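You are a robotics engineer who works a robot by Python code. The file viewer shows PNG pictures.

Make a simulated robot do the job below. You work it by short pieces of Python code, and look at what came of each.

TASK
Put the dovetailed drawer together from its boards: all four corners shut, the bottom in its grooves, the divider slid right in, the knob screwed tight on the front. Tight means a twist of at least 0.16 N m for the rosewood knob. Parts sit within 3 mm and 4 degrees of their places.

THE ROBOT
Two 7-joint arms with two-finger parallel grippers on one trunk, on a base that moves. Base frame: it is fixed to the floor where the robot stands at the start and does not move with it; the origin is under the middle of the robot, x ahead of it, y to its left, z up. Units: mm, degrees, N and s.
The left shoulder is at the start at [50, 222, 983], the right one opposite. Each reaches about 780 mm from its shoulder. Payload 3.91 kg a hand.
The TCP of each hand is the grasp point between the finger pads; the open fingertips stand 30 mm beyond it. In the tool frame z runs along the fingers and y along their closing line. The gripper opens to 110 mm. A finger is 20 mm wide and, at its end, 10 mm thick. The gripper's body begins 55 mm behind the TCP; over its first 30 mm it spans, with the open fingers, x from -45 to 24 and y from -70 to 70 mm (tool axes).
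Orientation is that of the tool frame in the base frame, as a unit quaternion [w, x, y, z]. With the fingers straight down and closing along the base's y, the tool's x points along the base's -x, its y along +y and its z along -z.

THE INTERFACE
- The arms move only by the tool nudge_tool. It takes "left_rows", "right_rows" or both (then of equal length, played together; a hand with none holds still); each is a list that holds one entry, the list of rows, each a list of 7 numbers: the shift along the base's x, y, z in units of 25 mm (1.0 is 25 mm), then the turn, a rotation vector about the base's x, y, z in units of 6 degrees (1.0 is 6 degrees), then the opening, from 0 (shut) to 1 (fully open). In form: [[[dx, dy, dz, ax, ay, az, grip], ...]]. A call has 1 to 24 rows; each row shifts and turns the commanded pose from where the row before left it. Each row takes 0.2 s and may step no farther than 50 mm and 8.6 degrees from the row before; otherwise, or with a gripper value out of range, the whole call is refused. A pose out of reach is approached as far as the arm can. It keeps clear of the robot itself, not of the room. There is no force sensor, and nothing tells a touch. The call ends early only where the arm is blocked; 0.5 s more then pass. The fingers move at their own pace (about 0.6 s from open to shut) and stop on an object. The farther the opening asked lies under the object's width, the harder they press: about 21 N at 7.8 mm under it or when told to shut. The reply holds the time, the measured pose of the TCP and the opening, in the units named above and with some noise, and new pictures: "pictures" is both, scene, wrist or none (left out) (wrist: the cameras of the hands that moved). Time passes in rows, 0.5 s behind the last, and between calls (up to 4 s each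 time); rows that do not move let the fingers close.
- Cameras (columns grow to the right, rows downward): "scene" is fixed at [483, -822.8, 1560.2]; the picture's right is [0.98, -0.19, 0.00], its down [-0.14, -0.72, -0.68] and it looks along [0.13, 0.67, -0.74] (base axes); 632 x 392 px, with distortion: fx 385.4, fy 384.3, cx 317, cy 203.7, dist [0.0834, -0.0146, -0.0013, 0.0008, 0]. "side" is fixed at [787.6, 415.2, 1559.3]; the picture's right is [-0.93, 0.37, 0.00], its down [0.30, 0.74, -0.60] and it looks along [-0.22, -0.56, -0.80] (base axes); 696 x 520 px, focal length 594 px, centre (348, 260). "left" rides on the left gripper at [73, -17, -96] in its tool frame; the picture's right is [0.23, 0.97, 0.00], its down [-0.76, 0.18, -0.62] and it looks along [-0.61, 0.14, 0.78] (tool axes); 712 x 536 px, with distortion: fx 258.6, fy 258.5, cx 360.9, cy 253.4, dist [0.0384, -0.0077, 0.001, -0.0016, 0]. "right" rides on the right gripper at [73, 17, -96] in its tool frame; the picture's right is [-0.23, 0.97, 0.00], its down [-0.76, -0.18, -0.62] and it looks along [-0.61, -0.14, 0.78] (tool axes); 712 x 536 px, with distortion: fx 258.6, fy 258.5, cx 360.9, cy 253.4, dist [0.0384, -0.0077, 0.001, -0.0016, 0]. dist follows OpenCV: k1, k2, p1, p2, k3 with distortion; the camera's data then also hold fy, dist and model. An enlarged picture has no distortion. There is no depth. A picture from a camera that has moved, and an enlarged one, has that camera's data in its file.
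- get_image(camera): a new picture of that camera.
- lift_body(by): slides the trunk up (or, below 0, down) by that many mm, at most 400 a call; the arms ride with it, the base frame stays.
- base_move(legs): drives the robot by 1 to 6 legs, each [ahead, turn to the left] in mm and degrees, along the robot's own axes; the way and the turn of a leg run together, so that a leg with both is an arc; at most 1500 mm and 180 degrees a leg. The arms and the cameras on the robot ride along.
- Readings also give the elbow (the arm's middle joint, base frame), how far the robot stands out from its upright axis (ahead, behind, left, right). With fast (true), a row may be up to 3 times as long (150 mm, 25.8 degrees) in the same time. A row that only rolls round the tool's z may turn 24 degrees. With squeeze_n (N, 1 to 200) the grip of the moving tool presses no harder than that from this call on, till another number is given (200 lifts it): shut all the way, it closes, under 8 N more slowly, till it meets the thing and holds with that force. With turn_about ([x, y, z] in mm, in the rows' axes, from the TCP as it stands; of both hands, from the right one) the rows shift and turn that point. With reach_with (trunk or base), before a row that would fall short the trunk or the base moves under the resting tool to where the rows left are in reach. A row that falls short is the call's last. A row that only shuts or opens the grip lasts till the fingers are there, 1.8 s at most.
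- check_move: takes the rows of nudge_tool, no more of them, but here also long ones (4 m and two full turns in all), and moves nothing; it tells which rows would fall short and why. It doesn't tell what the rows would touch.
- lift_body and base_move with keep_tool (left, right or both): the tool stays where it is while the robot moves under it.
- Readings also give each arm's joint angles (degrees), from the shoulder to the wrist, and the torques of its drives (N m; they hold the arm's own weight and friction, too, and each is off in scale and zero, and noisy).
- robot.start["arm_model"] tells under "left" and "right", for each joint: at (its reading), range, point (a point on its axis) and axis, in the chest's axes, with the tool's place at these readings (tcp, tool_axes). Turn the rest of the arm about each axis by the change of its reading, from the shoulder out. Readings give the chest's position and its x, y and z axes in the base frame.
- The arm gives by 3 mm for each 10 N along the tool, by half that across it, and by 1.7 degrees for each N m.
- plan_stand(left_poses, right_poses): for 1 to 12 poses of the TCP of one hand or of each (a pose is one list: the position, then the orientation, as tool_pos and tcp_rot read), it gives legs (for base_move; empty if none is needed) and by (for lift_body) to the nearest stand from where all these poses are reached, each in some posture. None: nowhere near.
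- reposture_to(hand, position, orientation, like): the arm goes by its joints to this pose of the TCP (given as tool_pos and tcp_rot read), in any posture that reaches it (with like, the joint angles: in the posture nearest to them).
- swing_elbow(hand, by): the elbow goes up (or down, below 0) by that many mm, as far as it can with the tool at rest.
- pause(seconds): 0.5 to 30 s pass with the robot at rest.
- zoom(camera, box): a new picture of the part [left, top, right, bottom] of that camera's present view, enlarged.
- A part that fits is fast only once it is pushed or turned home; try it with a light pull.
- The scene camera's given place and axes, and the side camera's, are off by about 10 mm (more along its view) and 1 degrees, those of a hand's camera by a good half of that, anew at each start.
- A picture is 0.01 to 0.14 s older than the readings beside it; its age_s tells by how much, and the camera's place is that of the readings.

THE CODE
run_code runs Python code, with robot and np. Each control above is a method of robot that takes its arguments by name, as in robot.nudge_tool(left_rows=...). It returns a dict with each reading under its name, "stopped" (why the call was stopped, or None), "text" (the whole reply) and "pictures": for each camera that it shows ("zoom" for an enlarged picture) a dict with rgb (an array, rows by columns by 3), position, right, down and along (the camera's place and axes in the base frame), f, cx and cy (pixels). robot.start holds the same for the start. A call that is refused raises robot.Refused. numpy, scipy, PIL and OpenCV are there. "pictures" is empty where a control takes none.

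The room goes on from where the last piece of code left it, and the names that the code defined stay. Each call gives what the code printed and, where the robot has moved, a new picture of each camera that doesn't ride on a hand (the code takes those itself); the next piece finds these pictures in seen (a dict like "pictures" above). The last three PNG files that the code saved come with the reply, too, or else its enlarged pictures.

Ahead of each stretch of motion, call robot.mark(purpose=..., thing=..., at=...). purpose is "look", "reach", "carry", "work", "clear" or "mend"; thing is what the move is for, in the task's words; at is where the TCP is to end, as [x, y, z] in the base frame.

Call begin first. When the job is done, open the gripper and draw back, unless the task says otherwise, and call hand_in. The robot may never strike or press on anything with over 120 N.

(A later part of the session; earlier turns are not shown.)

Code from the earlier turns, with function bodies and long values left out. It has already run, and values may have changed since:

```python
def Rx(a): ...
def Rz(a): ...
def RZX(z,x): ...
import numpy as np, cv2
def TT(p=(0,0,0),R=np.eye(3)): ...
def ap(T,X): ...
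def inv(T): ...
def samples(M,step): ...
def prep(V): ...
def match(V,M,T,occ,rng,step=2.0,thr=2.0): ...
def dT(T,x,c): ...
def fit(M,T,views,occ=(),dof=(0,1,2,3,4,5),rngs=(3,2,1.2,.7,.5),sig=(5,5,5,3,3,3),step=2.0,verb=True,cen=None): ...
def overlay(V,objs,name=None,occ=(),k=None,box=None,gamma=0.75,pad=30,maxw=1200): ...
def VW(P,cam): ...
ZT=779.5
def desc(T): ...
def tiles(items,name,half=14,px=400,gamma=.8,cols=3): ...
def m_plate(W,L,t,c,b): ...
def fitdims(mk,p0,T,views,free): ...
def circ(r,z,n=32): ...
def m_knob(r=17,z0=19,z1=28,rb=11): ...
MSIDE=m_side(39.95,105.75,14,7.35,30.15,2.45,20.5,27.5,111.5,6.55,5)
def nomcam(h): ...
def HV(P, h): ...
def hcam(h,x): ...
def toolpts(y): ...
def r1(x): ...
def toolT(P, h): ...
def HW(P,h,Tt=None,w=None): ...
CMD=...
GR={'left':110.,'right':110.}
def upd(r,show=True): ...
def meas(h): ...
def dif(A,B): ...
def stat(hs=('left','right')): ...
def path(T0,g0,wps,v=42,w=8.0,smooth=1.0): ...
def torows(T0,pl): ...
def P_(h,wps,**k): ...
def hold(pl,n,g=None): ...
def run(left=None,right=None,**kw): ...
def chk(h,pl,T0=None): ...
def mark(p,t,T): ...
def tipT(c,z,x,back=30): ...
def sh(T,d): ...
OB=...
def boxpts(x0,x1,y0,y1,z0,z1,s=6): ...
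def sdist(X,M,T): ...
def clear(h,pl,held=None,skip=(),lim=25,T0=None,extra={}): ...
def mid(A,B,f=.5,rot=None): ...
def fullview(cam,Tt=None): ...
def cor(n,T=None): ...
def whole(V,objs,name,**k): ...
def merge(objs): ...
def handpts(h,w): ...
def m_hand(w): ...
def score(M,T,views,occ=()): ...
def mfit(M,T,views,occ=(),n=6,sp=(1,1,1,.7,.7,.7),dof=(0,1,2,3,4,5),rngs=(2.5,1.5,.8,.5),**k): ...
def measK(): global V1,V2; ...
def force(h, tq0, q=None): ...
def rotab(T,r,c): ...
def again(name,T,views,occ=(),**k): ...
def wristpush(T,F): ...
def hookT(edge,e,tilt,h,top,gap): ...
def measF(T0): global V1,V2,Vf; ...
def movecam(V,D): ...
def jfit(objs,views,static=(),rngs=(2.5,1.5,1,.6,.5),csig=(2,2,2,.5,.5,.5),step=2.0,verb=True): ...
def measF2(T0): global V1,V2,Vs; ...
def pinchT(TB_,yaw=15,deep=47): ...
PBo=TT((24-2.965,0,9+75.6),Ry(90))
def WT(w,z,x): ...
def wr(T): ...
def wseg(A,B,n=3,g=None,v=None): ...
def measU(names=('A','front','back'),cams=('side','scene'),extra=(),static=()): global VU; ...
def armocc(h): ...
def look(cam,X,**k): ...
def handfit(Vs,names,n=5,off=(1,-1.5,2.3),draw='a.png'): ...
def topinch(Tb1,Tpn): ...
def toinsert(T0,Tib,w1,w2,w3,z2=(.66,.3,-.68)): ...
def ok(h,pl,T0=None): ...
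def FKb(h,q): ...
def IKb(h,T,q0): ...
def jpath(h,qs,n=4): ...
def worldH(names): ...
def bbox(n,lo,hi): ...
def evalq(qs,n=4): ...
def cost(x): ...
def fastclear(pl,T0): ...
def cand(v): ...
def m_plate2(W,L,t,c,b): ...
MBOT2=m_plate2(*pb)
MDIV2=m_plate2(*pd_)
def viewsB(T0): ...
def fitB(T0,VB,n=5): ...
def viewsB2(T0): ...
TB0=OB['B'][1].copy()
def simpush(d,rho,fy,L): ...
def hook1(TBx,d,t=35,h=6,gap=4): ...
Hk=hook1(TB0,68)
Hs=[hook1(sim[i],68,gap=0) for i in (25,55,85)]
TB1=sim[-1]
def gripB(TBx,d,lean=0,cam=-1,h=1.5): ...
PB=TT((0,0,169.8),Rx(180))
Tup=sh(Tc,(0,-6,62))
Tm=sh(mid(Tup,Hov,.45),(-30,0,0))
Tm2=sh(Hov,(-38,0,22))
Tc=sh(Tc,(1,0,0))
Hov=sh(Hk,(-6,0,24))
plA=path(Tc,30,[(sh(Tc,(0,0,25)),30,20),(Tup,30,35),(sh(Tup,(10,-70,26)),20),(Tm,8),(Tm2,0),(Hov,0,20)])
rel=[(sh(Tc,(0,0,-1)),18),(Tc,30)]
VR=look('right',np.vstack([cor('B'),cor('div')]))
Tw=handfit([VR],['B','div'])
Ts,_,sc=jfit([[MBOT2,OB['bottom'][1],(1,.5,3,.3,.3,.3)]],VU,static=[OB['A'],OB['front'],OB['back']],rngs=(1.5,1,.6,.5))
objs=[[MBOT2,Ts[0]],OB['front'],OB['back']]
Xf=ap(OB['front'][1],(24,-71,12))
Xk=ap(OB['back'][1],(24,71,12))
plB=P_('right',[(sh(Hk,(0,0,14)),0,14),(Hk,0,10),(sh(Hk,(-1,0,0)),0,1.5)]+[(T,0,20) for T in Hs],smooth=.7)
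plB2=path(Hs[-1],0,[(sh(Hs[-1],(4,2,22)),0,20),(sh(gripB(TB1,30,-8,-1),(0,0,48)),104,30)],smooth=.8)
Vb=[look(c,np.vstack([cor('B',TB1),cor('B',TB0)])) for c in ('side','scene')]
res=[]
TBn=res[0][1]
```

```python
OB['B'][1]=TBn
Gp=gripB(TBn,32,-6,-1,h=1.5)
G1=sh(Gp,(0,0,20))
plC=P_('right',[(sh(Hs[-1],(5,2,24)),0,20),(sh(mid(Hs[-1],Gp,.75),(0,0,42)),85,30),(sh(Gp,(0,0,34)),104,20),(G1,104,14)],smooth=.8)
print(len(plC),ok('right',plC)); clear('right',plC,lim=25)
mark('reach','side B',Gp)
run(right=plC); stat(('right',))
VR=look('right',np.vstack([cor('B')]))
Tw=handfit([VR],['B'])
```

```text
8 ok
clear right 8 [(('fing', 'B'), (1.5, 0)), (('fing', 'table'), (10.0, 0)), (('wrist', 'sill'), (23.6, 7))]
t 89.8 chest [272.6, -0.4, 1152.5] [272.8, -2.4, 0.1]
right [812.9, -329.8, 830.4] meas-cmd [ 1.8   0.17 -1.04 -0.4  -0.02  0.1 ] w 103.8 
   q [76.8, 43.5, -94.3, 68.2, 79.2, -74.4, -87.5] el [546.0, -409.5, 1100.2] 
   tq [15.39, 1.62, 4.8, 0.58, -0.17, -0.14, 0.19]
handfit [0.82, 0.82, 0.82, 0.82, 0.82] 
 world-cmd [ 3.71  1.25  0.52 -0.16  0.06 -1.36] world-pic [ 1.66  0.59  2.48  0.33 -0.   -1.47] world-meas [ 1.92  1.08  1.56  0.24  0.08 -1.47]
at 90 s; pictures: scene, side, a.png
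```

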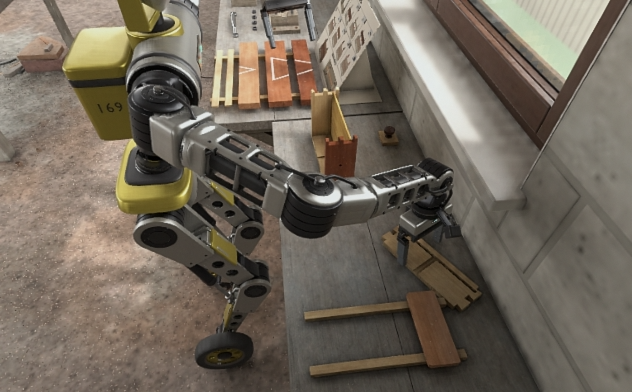

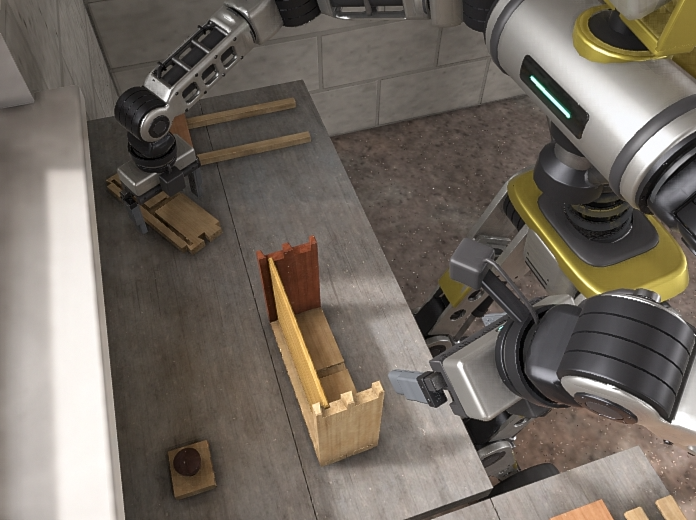

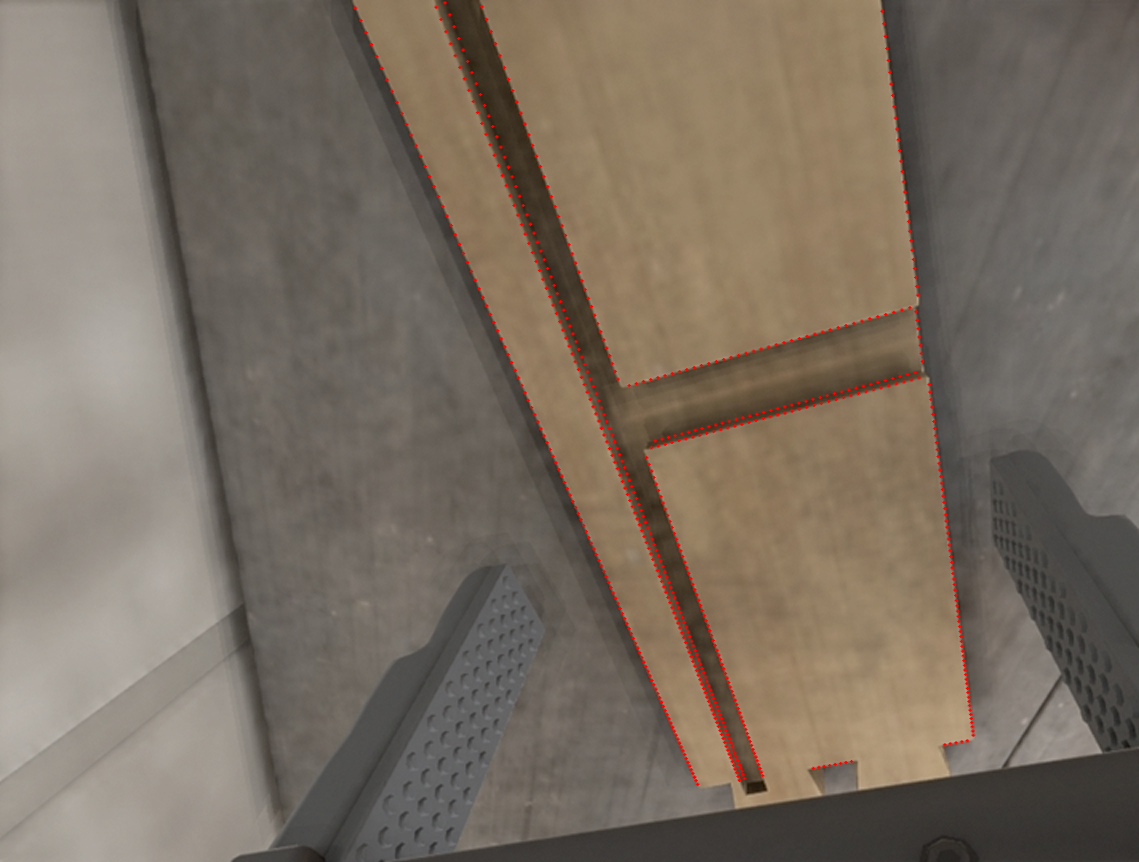

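```python
Vb=[look(c,cor('B')) for c in ('side','scene')]
Ti=meas('right'); Tguess=sh(Ti,(1,-1.5,1.3))@inv(Tw)@OB['B'][1]; Tguess=TT(np.r_[Tguess[:2,3],ZT],Rz(desc(Tguess)[5]))
OB['B'][1]=mfit(MSIDE,Tguess,Vb,dof=(0,1,5)); print(desc(OB['B'][1]))
Tw=handfit([VR],['B'],draw=None)
CMD['right']=Tw.copy()
Gp=gripB(OB['B'][1],32,-6,-1,h=1.8)
pl=P_('right',[(sh(Gp,(0,0,10)),100,10),(Gp,96,7)],smooth=.6)
pl=pl+[(Gp,0)]
print(len(pl),ok('right',pl))
run(right=pl); stat(('right',))
VR=look('right',cor('B'))
TBh=mfit(MSIDE,OB['B'][1],[VR],dof=(0,1,2,3,4,5)); GRB=inv(TBh)@VR['Tt']; print('hand in board',desc(GRB), dif(GRB,inv(OB['B'][1])@Gp))
whole(VR,[[MSIDE,TBh]],'a.png',occ=VR['occ'])
```

```text
mfit [0.7, 0.7, 0.7, 0.7, 0.7, 0.5] d [-1.65  0.81  0.    0.    0.    0.11] 2nd [-0.  0.  0.  0.  0. -0.]
[ 824.31 -363.56  779.5     0.      0.     26.51]
handfit [0.82, 0.82, 0.82, 0.82, 0.82] 
 world-cmd [ 1.17 -0.84  0.74 -0.07  0.07  0.21] world-pic [-0.88 -1.49  2.7   0.43  0.01  0.1 ] world-meas [-0.62 -1.01  1.78  0.33  0.09  0.11]
5 ok
t 91.8 chest [272.6, -0.4, 1152.6] [272.8, -2.5, 0.1]
right [808.2, -332.0, 811.2] meas-cmd [-0.43  0.12 -0.77 -0.08 -0.02  0.03] w 79.7 
   q [74.5, 43.6, -94.3, 67.6, 78.7, -71.9, -89.3] el [543.4, -412.9, 1090.2] 
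   tq [14.74, 2.2, 4.86, 0.78, -0.13, 0.01, 0.19]
mfit [0.79, 0.79, 0.79, 0.79, 0.67, 0.25] d [-0.01  1.65 -2.48 -0.21 -0.16 -0.02] 2nd [-0. -0.  0. -0.  0. -0.]
hand in board [  -0.54   34.65   33.31  124.31 -124.33    6.31] [-0.54 -0.48  0.84  0.22 -0.03 -0.01]
at 92 s; pictures: scene, side, a.png
```

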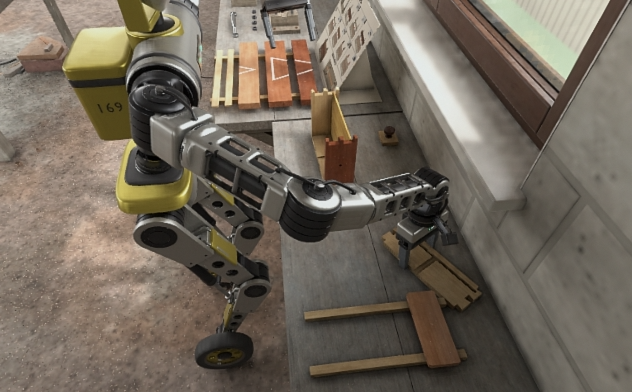

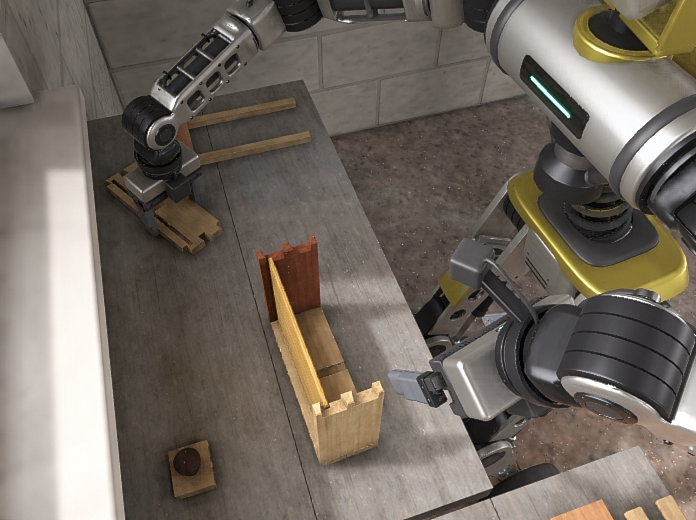

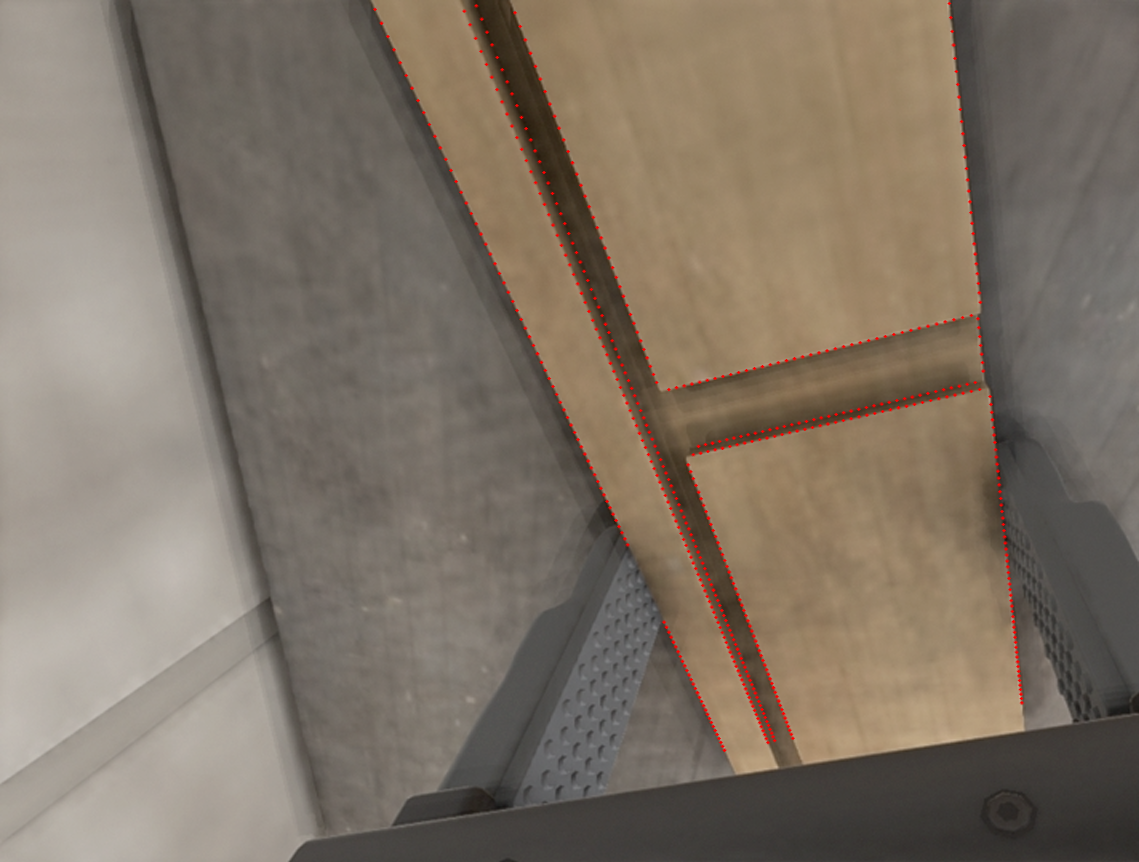

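```python
THo=TT((680,-110,1110),Rx(90))
Hh=THo@GRB
GL=TT((0,0,7),RZX((0,0,1),(0,1,0)))
Lho=THo@GL; Lpre=Lho@TT((0,0,-62))
Tg=CMD['right']
T1=sh(Tg,(0,4,34)); T2=sh(mid(Tg,Hh,.12),(0,0,0)); T2[:3,3]=Tg[:3,3]+(-38,14,85)
T3=mid(Tg,Hh,.55); T3[:3,3]=(720,-240,1050)
plR=P_('right',[(T1,0,18),(T2,0,34),(T3,0,38,7),(Hh,0,34,7)])
plL=P_('left',[(Lpre,106,14,3)])
n=len(plR); plL=[(CMD['left'],GR['left'])]*max(0,n-len(plL))+plL
print(len(plR),len(plL))
clear('right',plR,held=('B',inv(GRB),80),lim=35); clear('left',plL,lim=40)
def chk2(L,R):
    n=max(len(L),len(R)); L=hold(L,n-len(L)); R=hold(R,n-len(R))
    idx=np.unique(np.linspace(0,n-1,min(24,n)).round().astype(int))
    print(robot.check_move(left_rows=[torows(CMD['left'],[L[i] for i in idx])],right_rows=[torows(CMD['right'],[R[i] for i in idx])])['text'])
chk2(plL,plR)
Lpl=OB['A'][1]@PB@GL
Lab=sh(Lpl,(0,0,30))
Lm=mid(Lho,Lab,.55); Lm[:3,3]=(680,-10,1085)
plL2=path(Lho,0,[(Lm,0,30,7),(Lab,0,25,7)])
print(ok('left',plL[::3]+[(Lho,100)]+plL2)); clear('left',plL2,T0=Lho,held=('B',inv(GL),80),lim=40)
```

```text
18 22
clear right 18 [(('held', 'stick1'), (0.4, 1)), (('held', 'table'), (1.4, 0)), (('fing', 'table'), (4.2, 0)), (('held', 'div'), (10.1, 2)), (('wrist', 'sill'), (26.2, 0)), (('held', 'wall'), (28.7, 0)), (('body', 'sill'), (29.1, 3)), (('cam', 'sill'), (31.4, 1))]
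clear left 22 []
every row is in reach
ok
clear left 15 [(('fing', 'bottom'), (13.0, 14)), (('held', 'front'), (15.7, 14)), (('held', 'back'), (15.9, 14)), (('held', 'bottom'), (25.7, 14))]
at 92 s; pictures: scene, side
```

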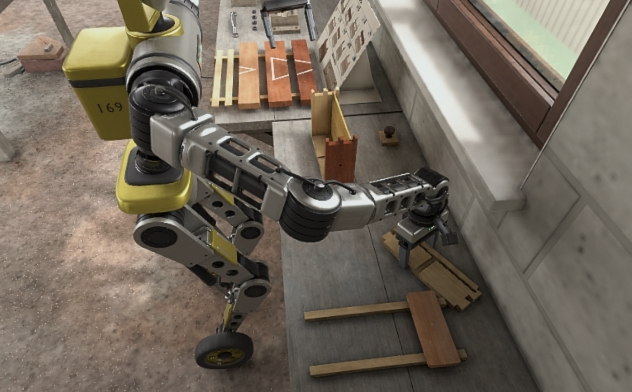

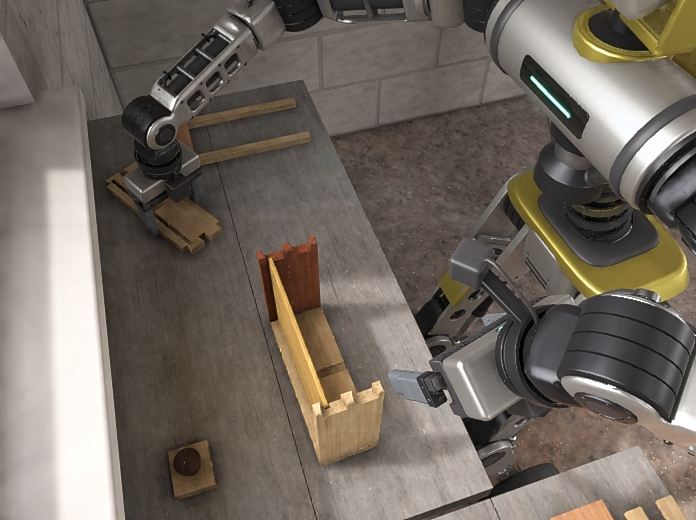

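```python
plL=P_('left',[(Lpre,106,19,4)]); print(len(plL))
plL=[(CMD['left'],GR['left'])]*max(0,len(plR)-len(plL))+plL
mark('carry','side B',Hh)
run(left=plL,right=plR); stat()
T0=CMD['right']@inv(GRB)
VH=[look('side',cor('B',T0)),look('scene',cor('B',T0)),look('left',cor('B',T0)),look('right',cor('B',T0))]
for V,n in zip((VH[0],VH[2],VH[3]),'abc'): whole(V,[[MSIDE,T0]],n+'.png',occ=V['occ'])
```

```text
17
t 95.9 chest [272.6, -0.5, 1152.5] [272.8, -2.4, 0.1]
left [680.9, -55.4, 1109.7] meas-cmd [ 0.9  -0.4  -0.3   0.    0.11  0.11] w 105.2 
   q [75.4, 39.3, -80.9, 109.3, -19.5, 21.5, -80.4] el [558.2, 396.8, 1093.5] 
   tq [11.18, -0.36, 6.74, 0.72, 0.4, -0.07, -0.12]
right [678.8, -141.3, 1142.5] meas-cmd [-0.66  2.01 -2.15 -0.12  0.16 -0.04] w 79.7 
   q [67.6, 68.2, -61.3, 109.0, 159.6, -53.7, -72.8] el [445.3, -491.2, 1114.1] 
   tq [10.47, 2.41, 6.46, 1.0, 1.01, 0.4, 0.1]
at 96 s; pictures: scene, side, a.png, b.png, c.png
```

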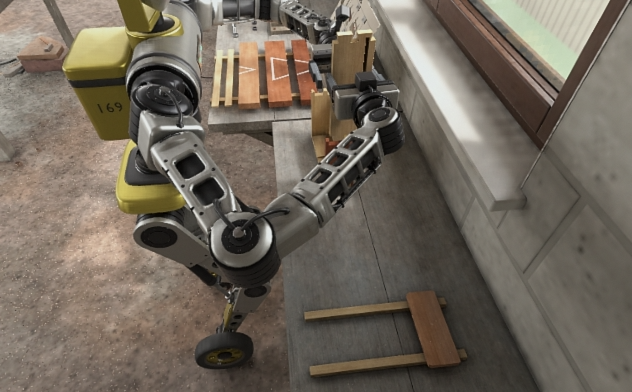

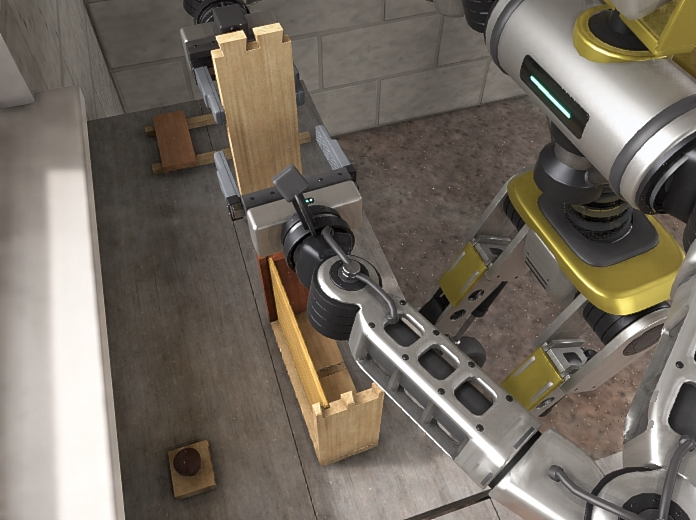

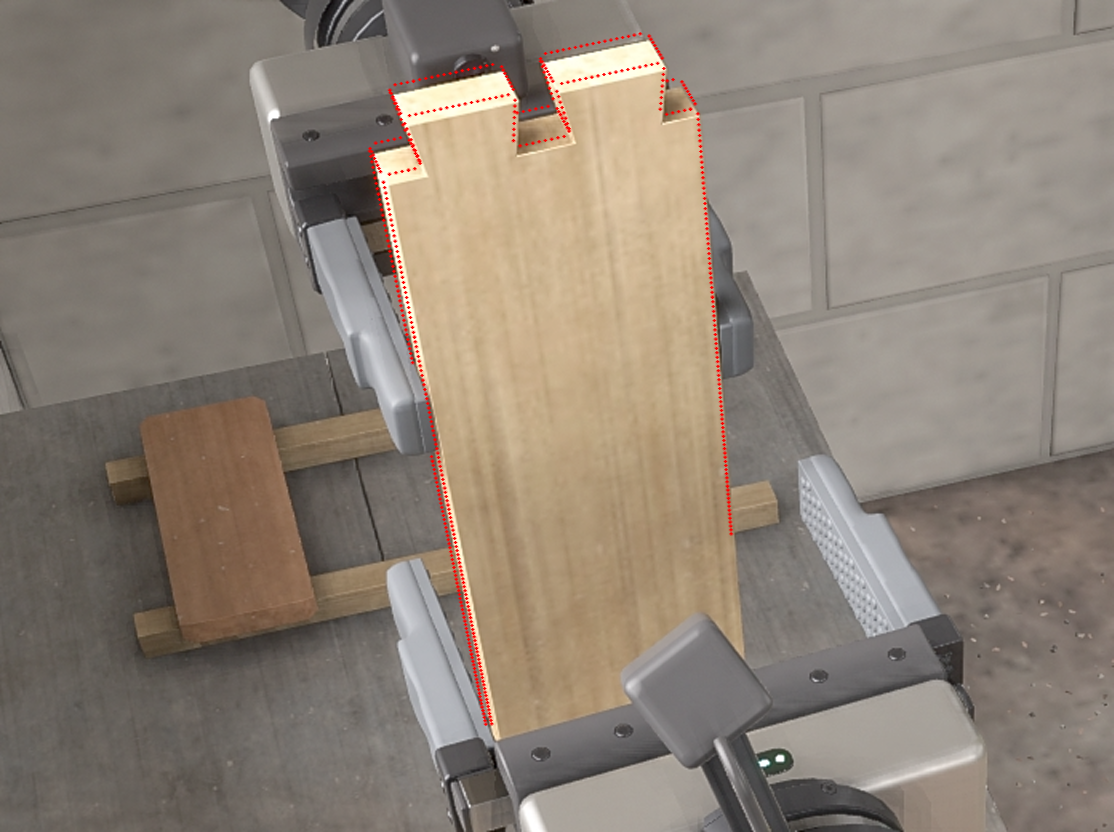

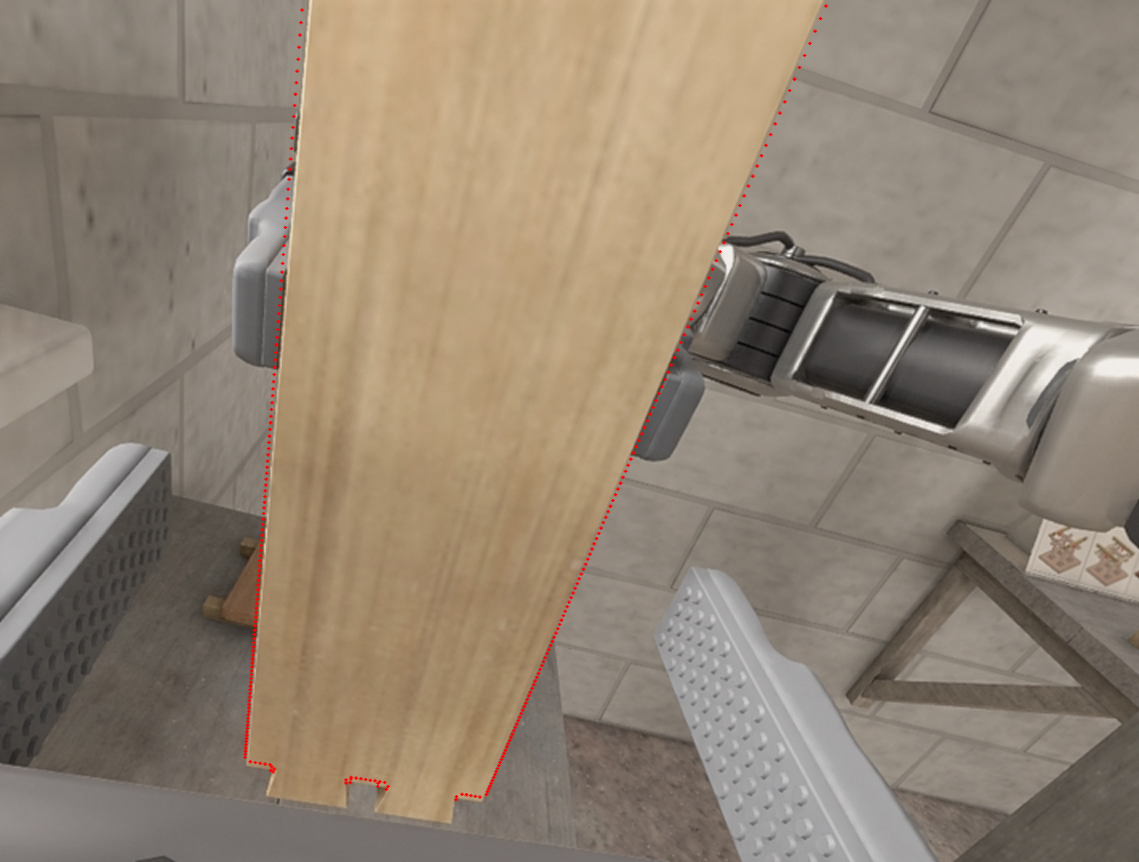

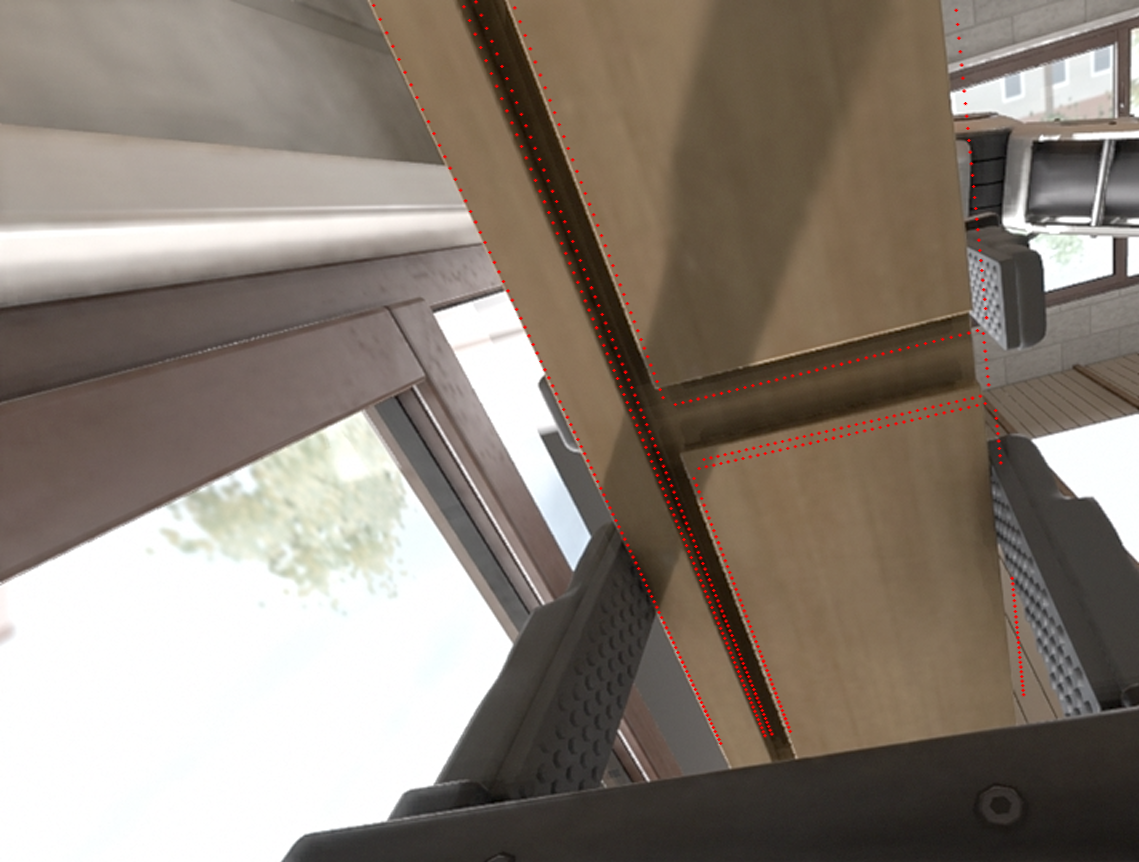

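```python
Tbw=mfit(MSIDE,T0,VH[:2]); print('world',dif(Tbw,T0))
Tbl=mfit(MSIDE,T0,[VH[2]],sig=(3,3,3,.5,.5,.5)); print('left cam',dif(Tbl,T0))
Tbr=mfit(MSIDE,VH[3]['Tt']@inv(GRB),[VH[3]]); print('right cam: slip',dif(inv(Tbr)@VH[3]['Tt'],GRB))
print('left hand in board',dif(inv(Tbl)@VH[2]['Tt'],GL@TT((0,0,-62))), dif(inv(Tbw)@meas('left'),GL@TT((0,0,-62))))
```

```text
mfit [0.5, 0.46, 0.46, 0.46, 0.44, 0.24] d [ 0.66  1.08 -2.84  1.01  0.12 -0.85] 2nd [-2.54 -8.73  0.76 -3.27  0.73  1.61]
world [ 0.66  1.08 -2.84  1.01  0.12 -0.85]
mfit [0.94, 0.93, 0.93, 0.93, 0.93, 0.6] d [-0.3  -2.48 -4.13  0.52 -0.1   0.1 ] 2nd [ 0.02 -0.03 -0.08 -0.    0.   -0.11]
left cam [-0.3  -2.48 -4.13  0.52 -0.1   0.1 ]
mfit [0.75, 0.75, 0.75, 0.75, 0.61, 0.44] d [ 0.07 -0.2   0.15  0.05 -0.02  0.43] 2nd [ 0.    0.    0.    0.   -0.   -0.02]
right cam: slip [-0.31 -0.12 -0.23 -0.05 -0.43 -0.02]
left hand in board [ 1.15  2.57 -2.33 -0.58 -0.08 -0.33] [-0.56  1.59  1.44 -1.01  0.96  0.01]
at 96 s; pictures: none, as the robot has not moved
```

```python
Lg=sh(Lho,(-.3,0,-2.2))
pl=P_('left',[(Lg@TT((0,0,-15)),104,22),(Lg,100,12)],smooth=.7)+[(Lg,0)]
print(len(pl),ok('left',pl))
mark('reach','side B',Lg)
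run(left=pl); stat()
VH=[look('side',cor('B',T0)),look('left',cor('B',T0))]
whole(VH[0],[],'a.png'); whole(VH[1],[[MSIDE,Tbl]],'b.png',occ=VH[1]['occ'])
```

```text
6 ok
t 98.0 chest [272.6, -0.5, 1152.5] [272.8, -2.4, 0.1]
left [680.0, -118.4, 1106.5] meas-cmd [ 0.3  -1.4  -1.3   0.    0.11  0.11] w 79.9 
   q [77.3, 28.2, -83.8, 104.6, -21.8, 14.7, -78.4] el [586.2, 344.2, 1095.9] 
   tq [12.01, 0.41, 6.4, 0.26, 0.22, -0.32, -0.02]
right [679.1, -141.0, 1142.4] meas-cmd [-0.36  2.31 -2.25 -0.29  0.09 -0.32] w 79.7 
   q [67.7, 68.1, -61.4, 109.1, 159.6, -53.5, -72.8] el [446.3, -490.6, 1114.1] 
   tq [10.55, 2.46, 6.31, 0.92, 1.03, -0.02, 0.16]
at 98 s; pictures: scene, side, a.png, b.png
```

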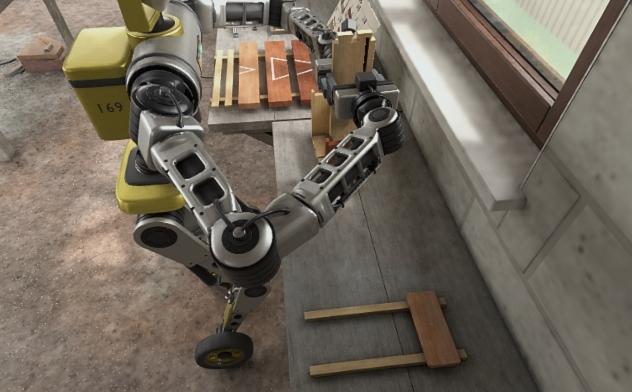

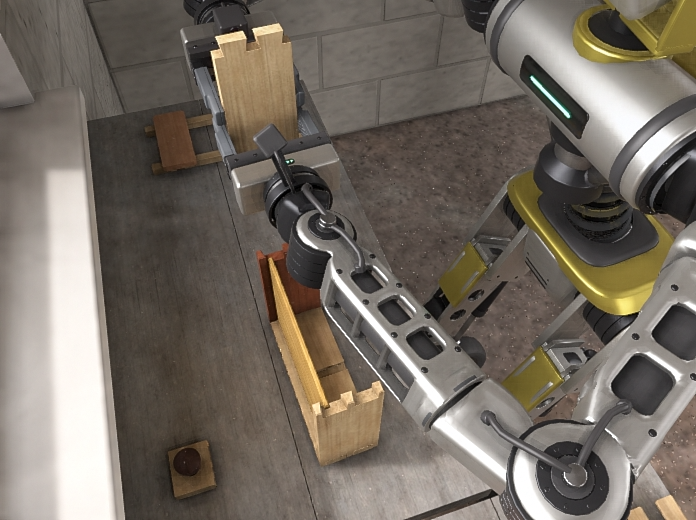

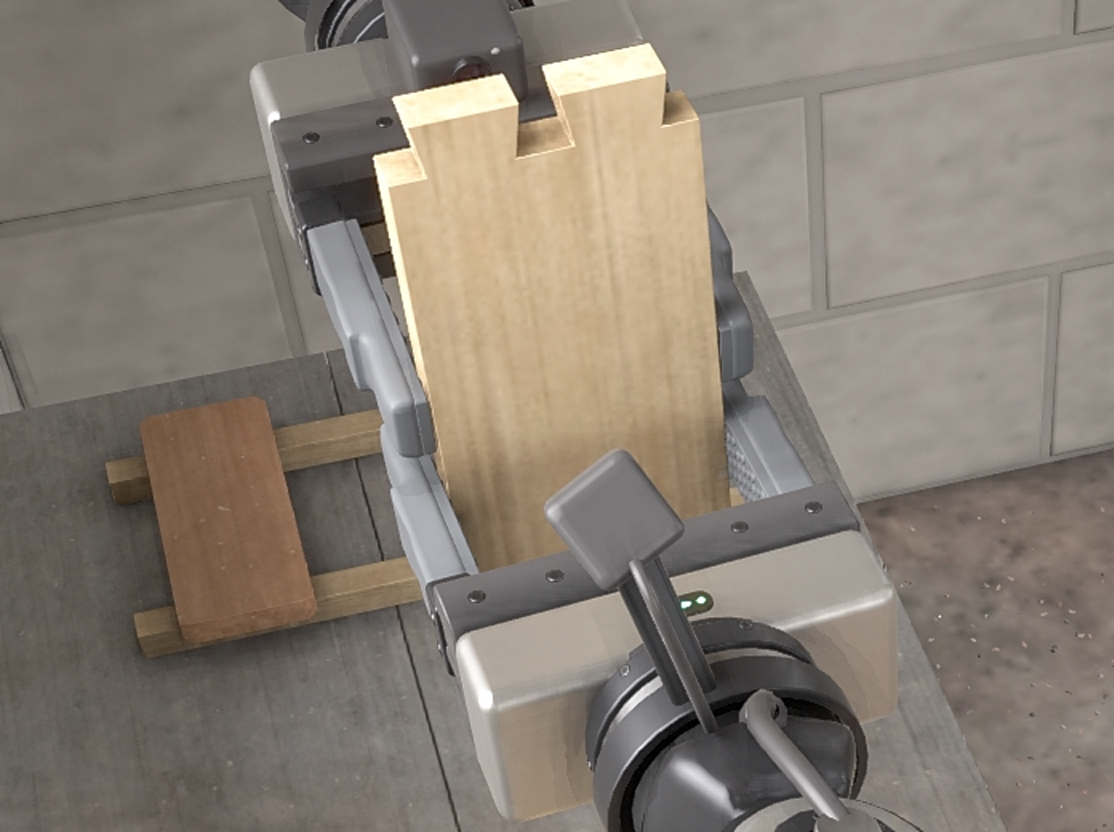

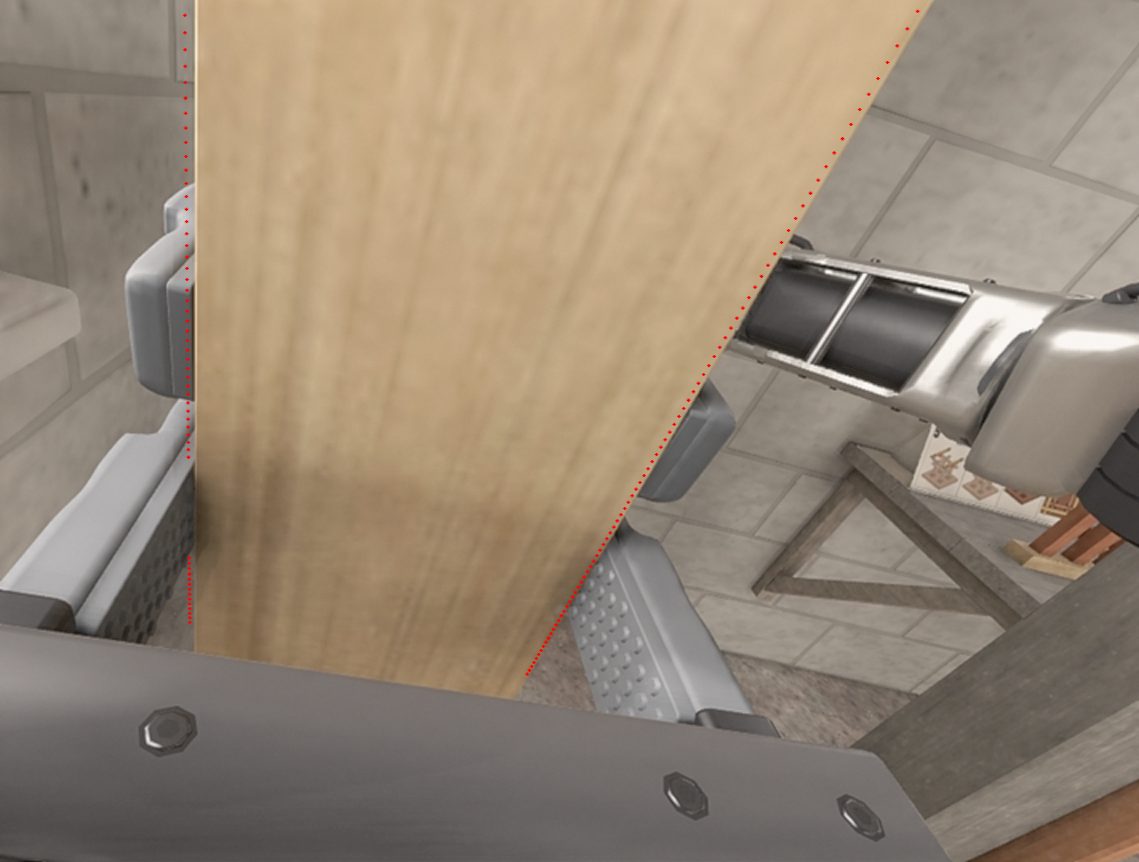

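```python
Vd=[look(c,cor('div')) for c in ('side','scene')]
print(desc(OB['div'][1])); Td=mfit(MDIV2,OB['div'][1],Vd,dof=(0,1,5)); OB['div'][1]=Td; print(desc(Td))
GLB=inv(Tbl)@VH[1]['Tt']; print(dif(GLB,GL))
GLB=TT((0,0.5,6.5),GL[:3,:3])
Lpl=OB['A'][1]@PB@GLB; Lab=sh(Lpl,(0,0,24))
Lm=mid(CMD['left'],Lab,.55); Lm[:3,3]=(680,-15,1085)
plL=P_('left',[(Lm,0,30,7),(sh(Lab,(0,0,22)),0,28,7),(Lab,0,14,7)])
Tr=CMD['right']
Gd=gripB(Td,31,0,-1,h=-2.5); Gd0=sh(Gd,(0,0,28))
R1=Tr@TT((0,0,-45)); R2=mid(Tr,Gd0,.5); R2[:3,3]=(715,-320,1010)
plR=[(Tr,100)]+path(Tr,100,[(R1,100,25),(R2,95,42,8),(sh(Gd0,(0,0,25)),88,42,8),(Gd0,86,18)])
plL=[(CMD['left'],0)]*4+plL
print(len(plL),len(plR)); chk2(plL,plR)
clear('right',plR,lim=35,skip=('B',)); clear('left',plL,held=('B',inv(GLB),80),lim=30)
for i in range(0,12):
    TBi=plL[i][0]@inv(GLB); d=handpts('right',plR[i][1]); print(i,round(min(sdist(ap(plR[i][0],X),MSIDE,TBi) for X in d.values()),1),end=' | ')
```

```text
[ 770.2  -512.22  793.5     0.      0.     -3.44]
mfit [0.52, 0.52, 0.52, 0.52, 0.52, 0.26] d [-0.01  0.02  0.    0.    0.   -0.  ] 2nd [-0.  0.  0.  0.  0. -0.]
[ 770.19 -512.2   793.5     0.      0.     -3.44]
[-0.56  0.52 -1.34 -0.62 -0.04 -0.3 ]
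20 17
every row is in reach
clear right 17 [(('fing', 'div'), (19.3, 16)), (('fing', 'stick1'), (25.5, 16))]
clear left 20 [(('held', 'front'), (9.7, 19)), (('held', 'back'), (9.9, 19)), (('fing', 'bottom'), (13.0, 18)), (('held', 'bottom'), (19.7, 19))]
0 9.8 | 1 9.8 | 2 16.6 | 3 39.9 | 4 67.2 | 5 105.6 | 6 148.7 | 7 193.4 | 8 225.4 | 9 234.7 | 10 219.3 | 11 213.2 |
at 98 s; pictures: scene, side, 500_zoom.png, 501_zoom.png
```

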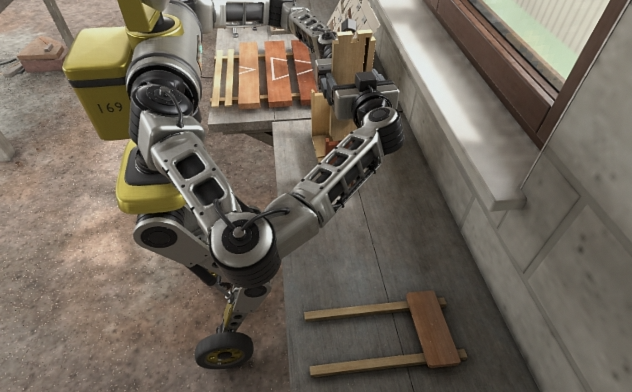

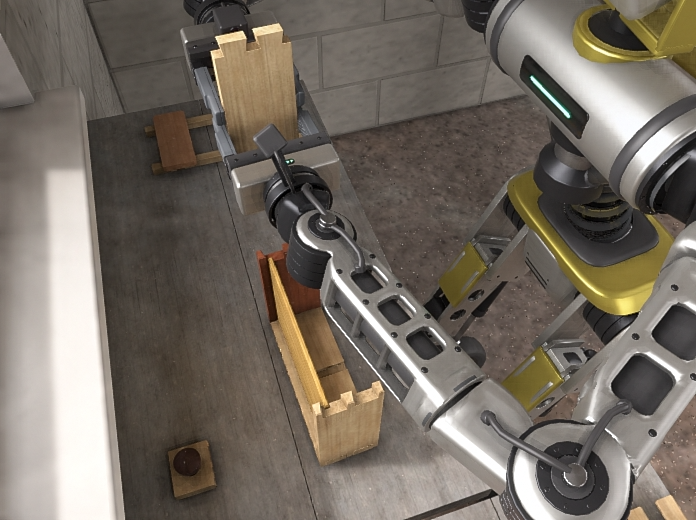

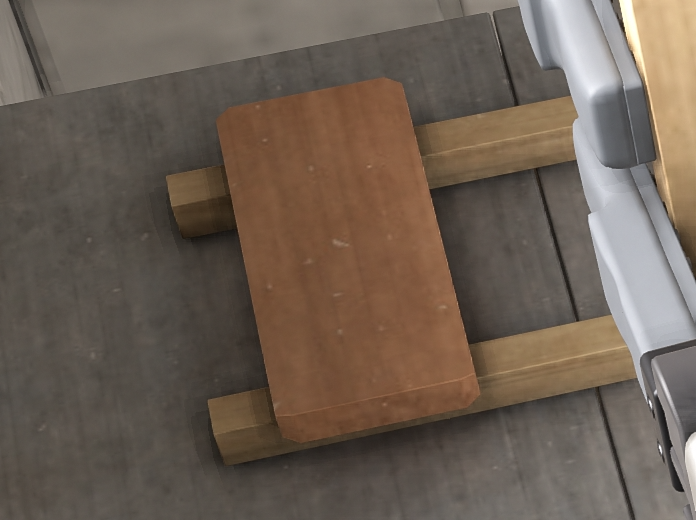

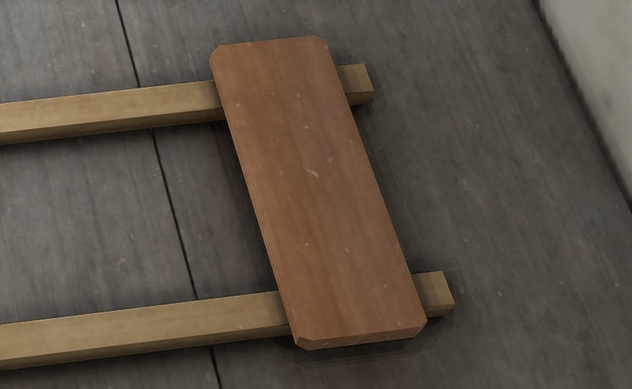

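```python
mark('carry','side B',Lpl)
run(left=plL,right=plR); stat()
T0=CMD['left']@inv(GLB)
def viewsT(T0):
    Xf=ap(OB['A'][1],[(x,y,z) for x in (-45,45) for y in (-122,-60) for z in (140,200)]); Xk=ap(OB['A'][1],[(x,y,z) for x in (-45,45) for y in (122,50) for z in (140,200)])
    return [look('scene',Xf),look('side',Xk),look('scene',Xk),look('side',Xf),look('left',cor('B',T0))]
VT=viewsT(T0)
objs=[[MSIDE,T0],OB['front'],OB['back'],[MBOT2,OB['bottom'][1]]]
whole(VT[0],objs,'a.png'); whole(VT[1],objs,'b.png'); whole(VT[4],objs,'c.png',occ=VT[4]['occ'])
```

```text
t 102.6 chest [273.6, 0.5, 1153.0] [272.8, -2.5, 0.1]
left [682.0, 45.7, 966.3] meas-cmd [ 0.76  1.48 -0.5   0.16 -0.16  0.4 ] w 79.9 
   q [123.9, 11.4, -130.1, 101.8, -58.1, 56.5, -22.0] el [573.6, 266.3, 1308.1] 
   tq [11.5, 0.97, 4.33, -3.61, -0.05, -0.09, 0.0]
right [769.7, -479.7, 850.2] meas-cmd [-2.35  1.56  1.2  -0.32  0.01  0.2 ] w 86.7 
   q [64.6, 57.4, -69.9, 59.7, 78.9, -81.8, -85.9] el [484.2, -462.1, 1085.4] 
   tq [12.46, 3.96, 4.65, 0.97, 0.04, 0.03, 0.1]
at 103 s; pictures: scene, side, a.png, b.png, c.png
```

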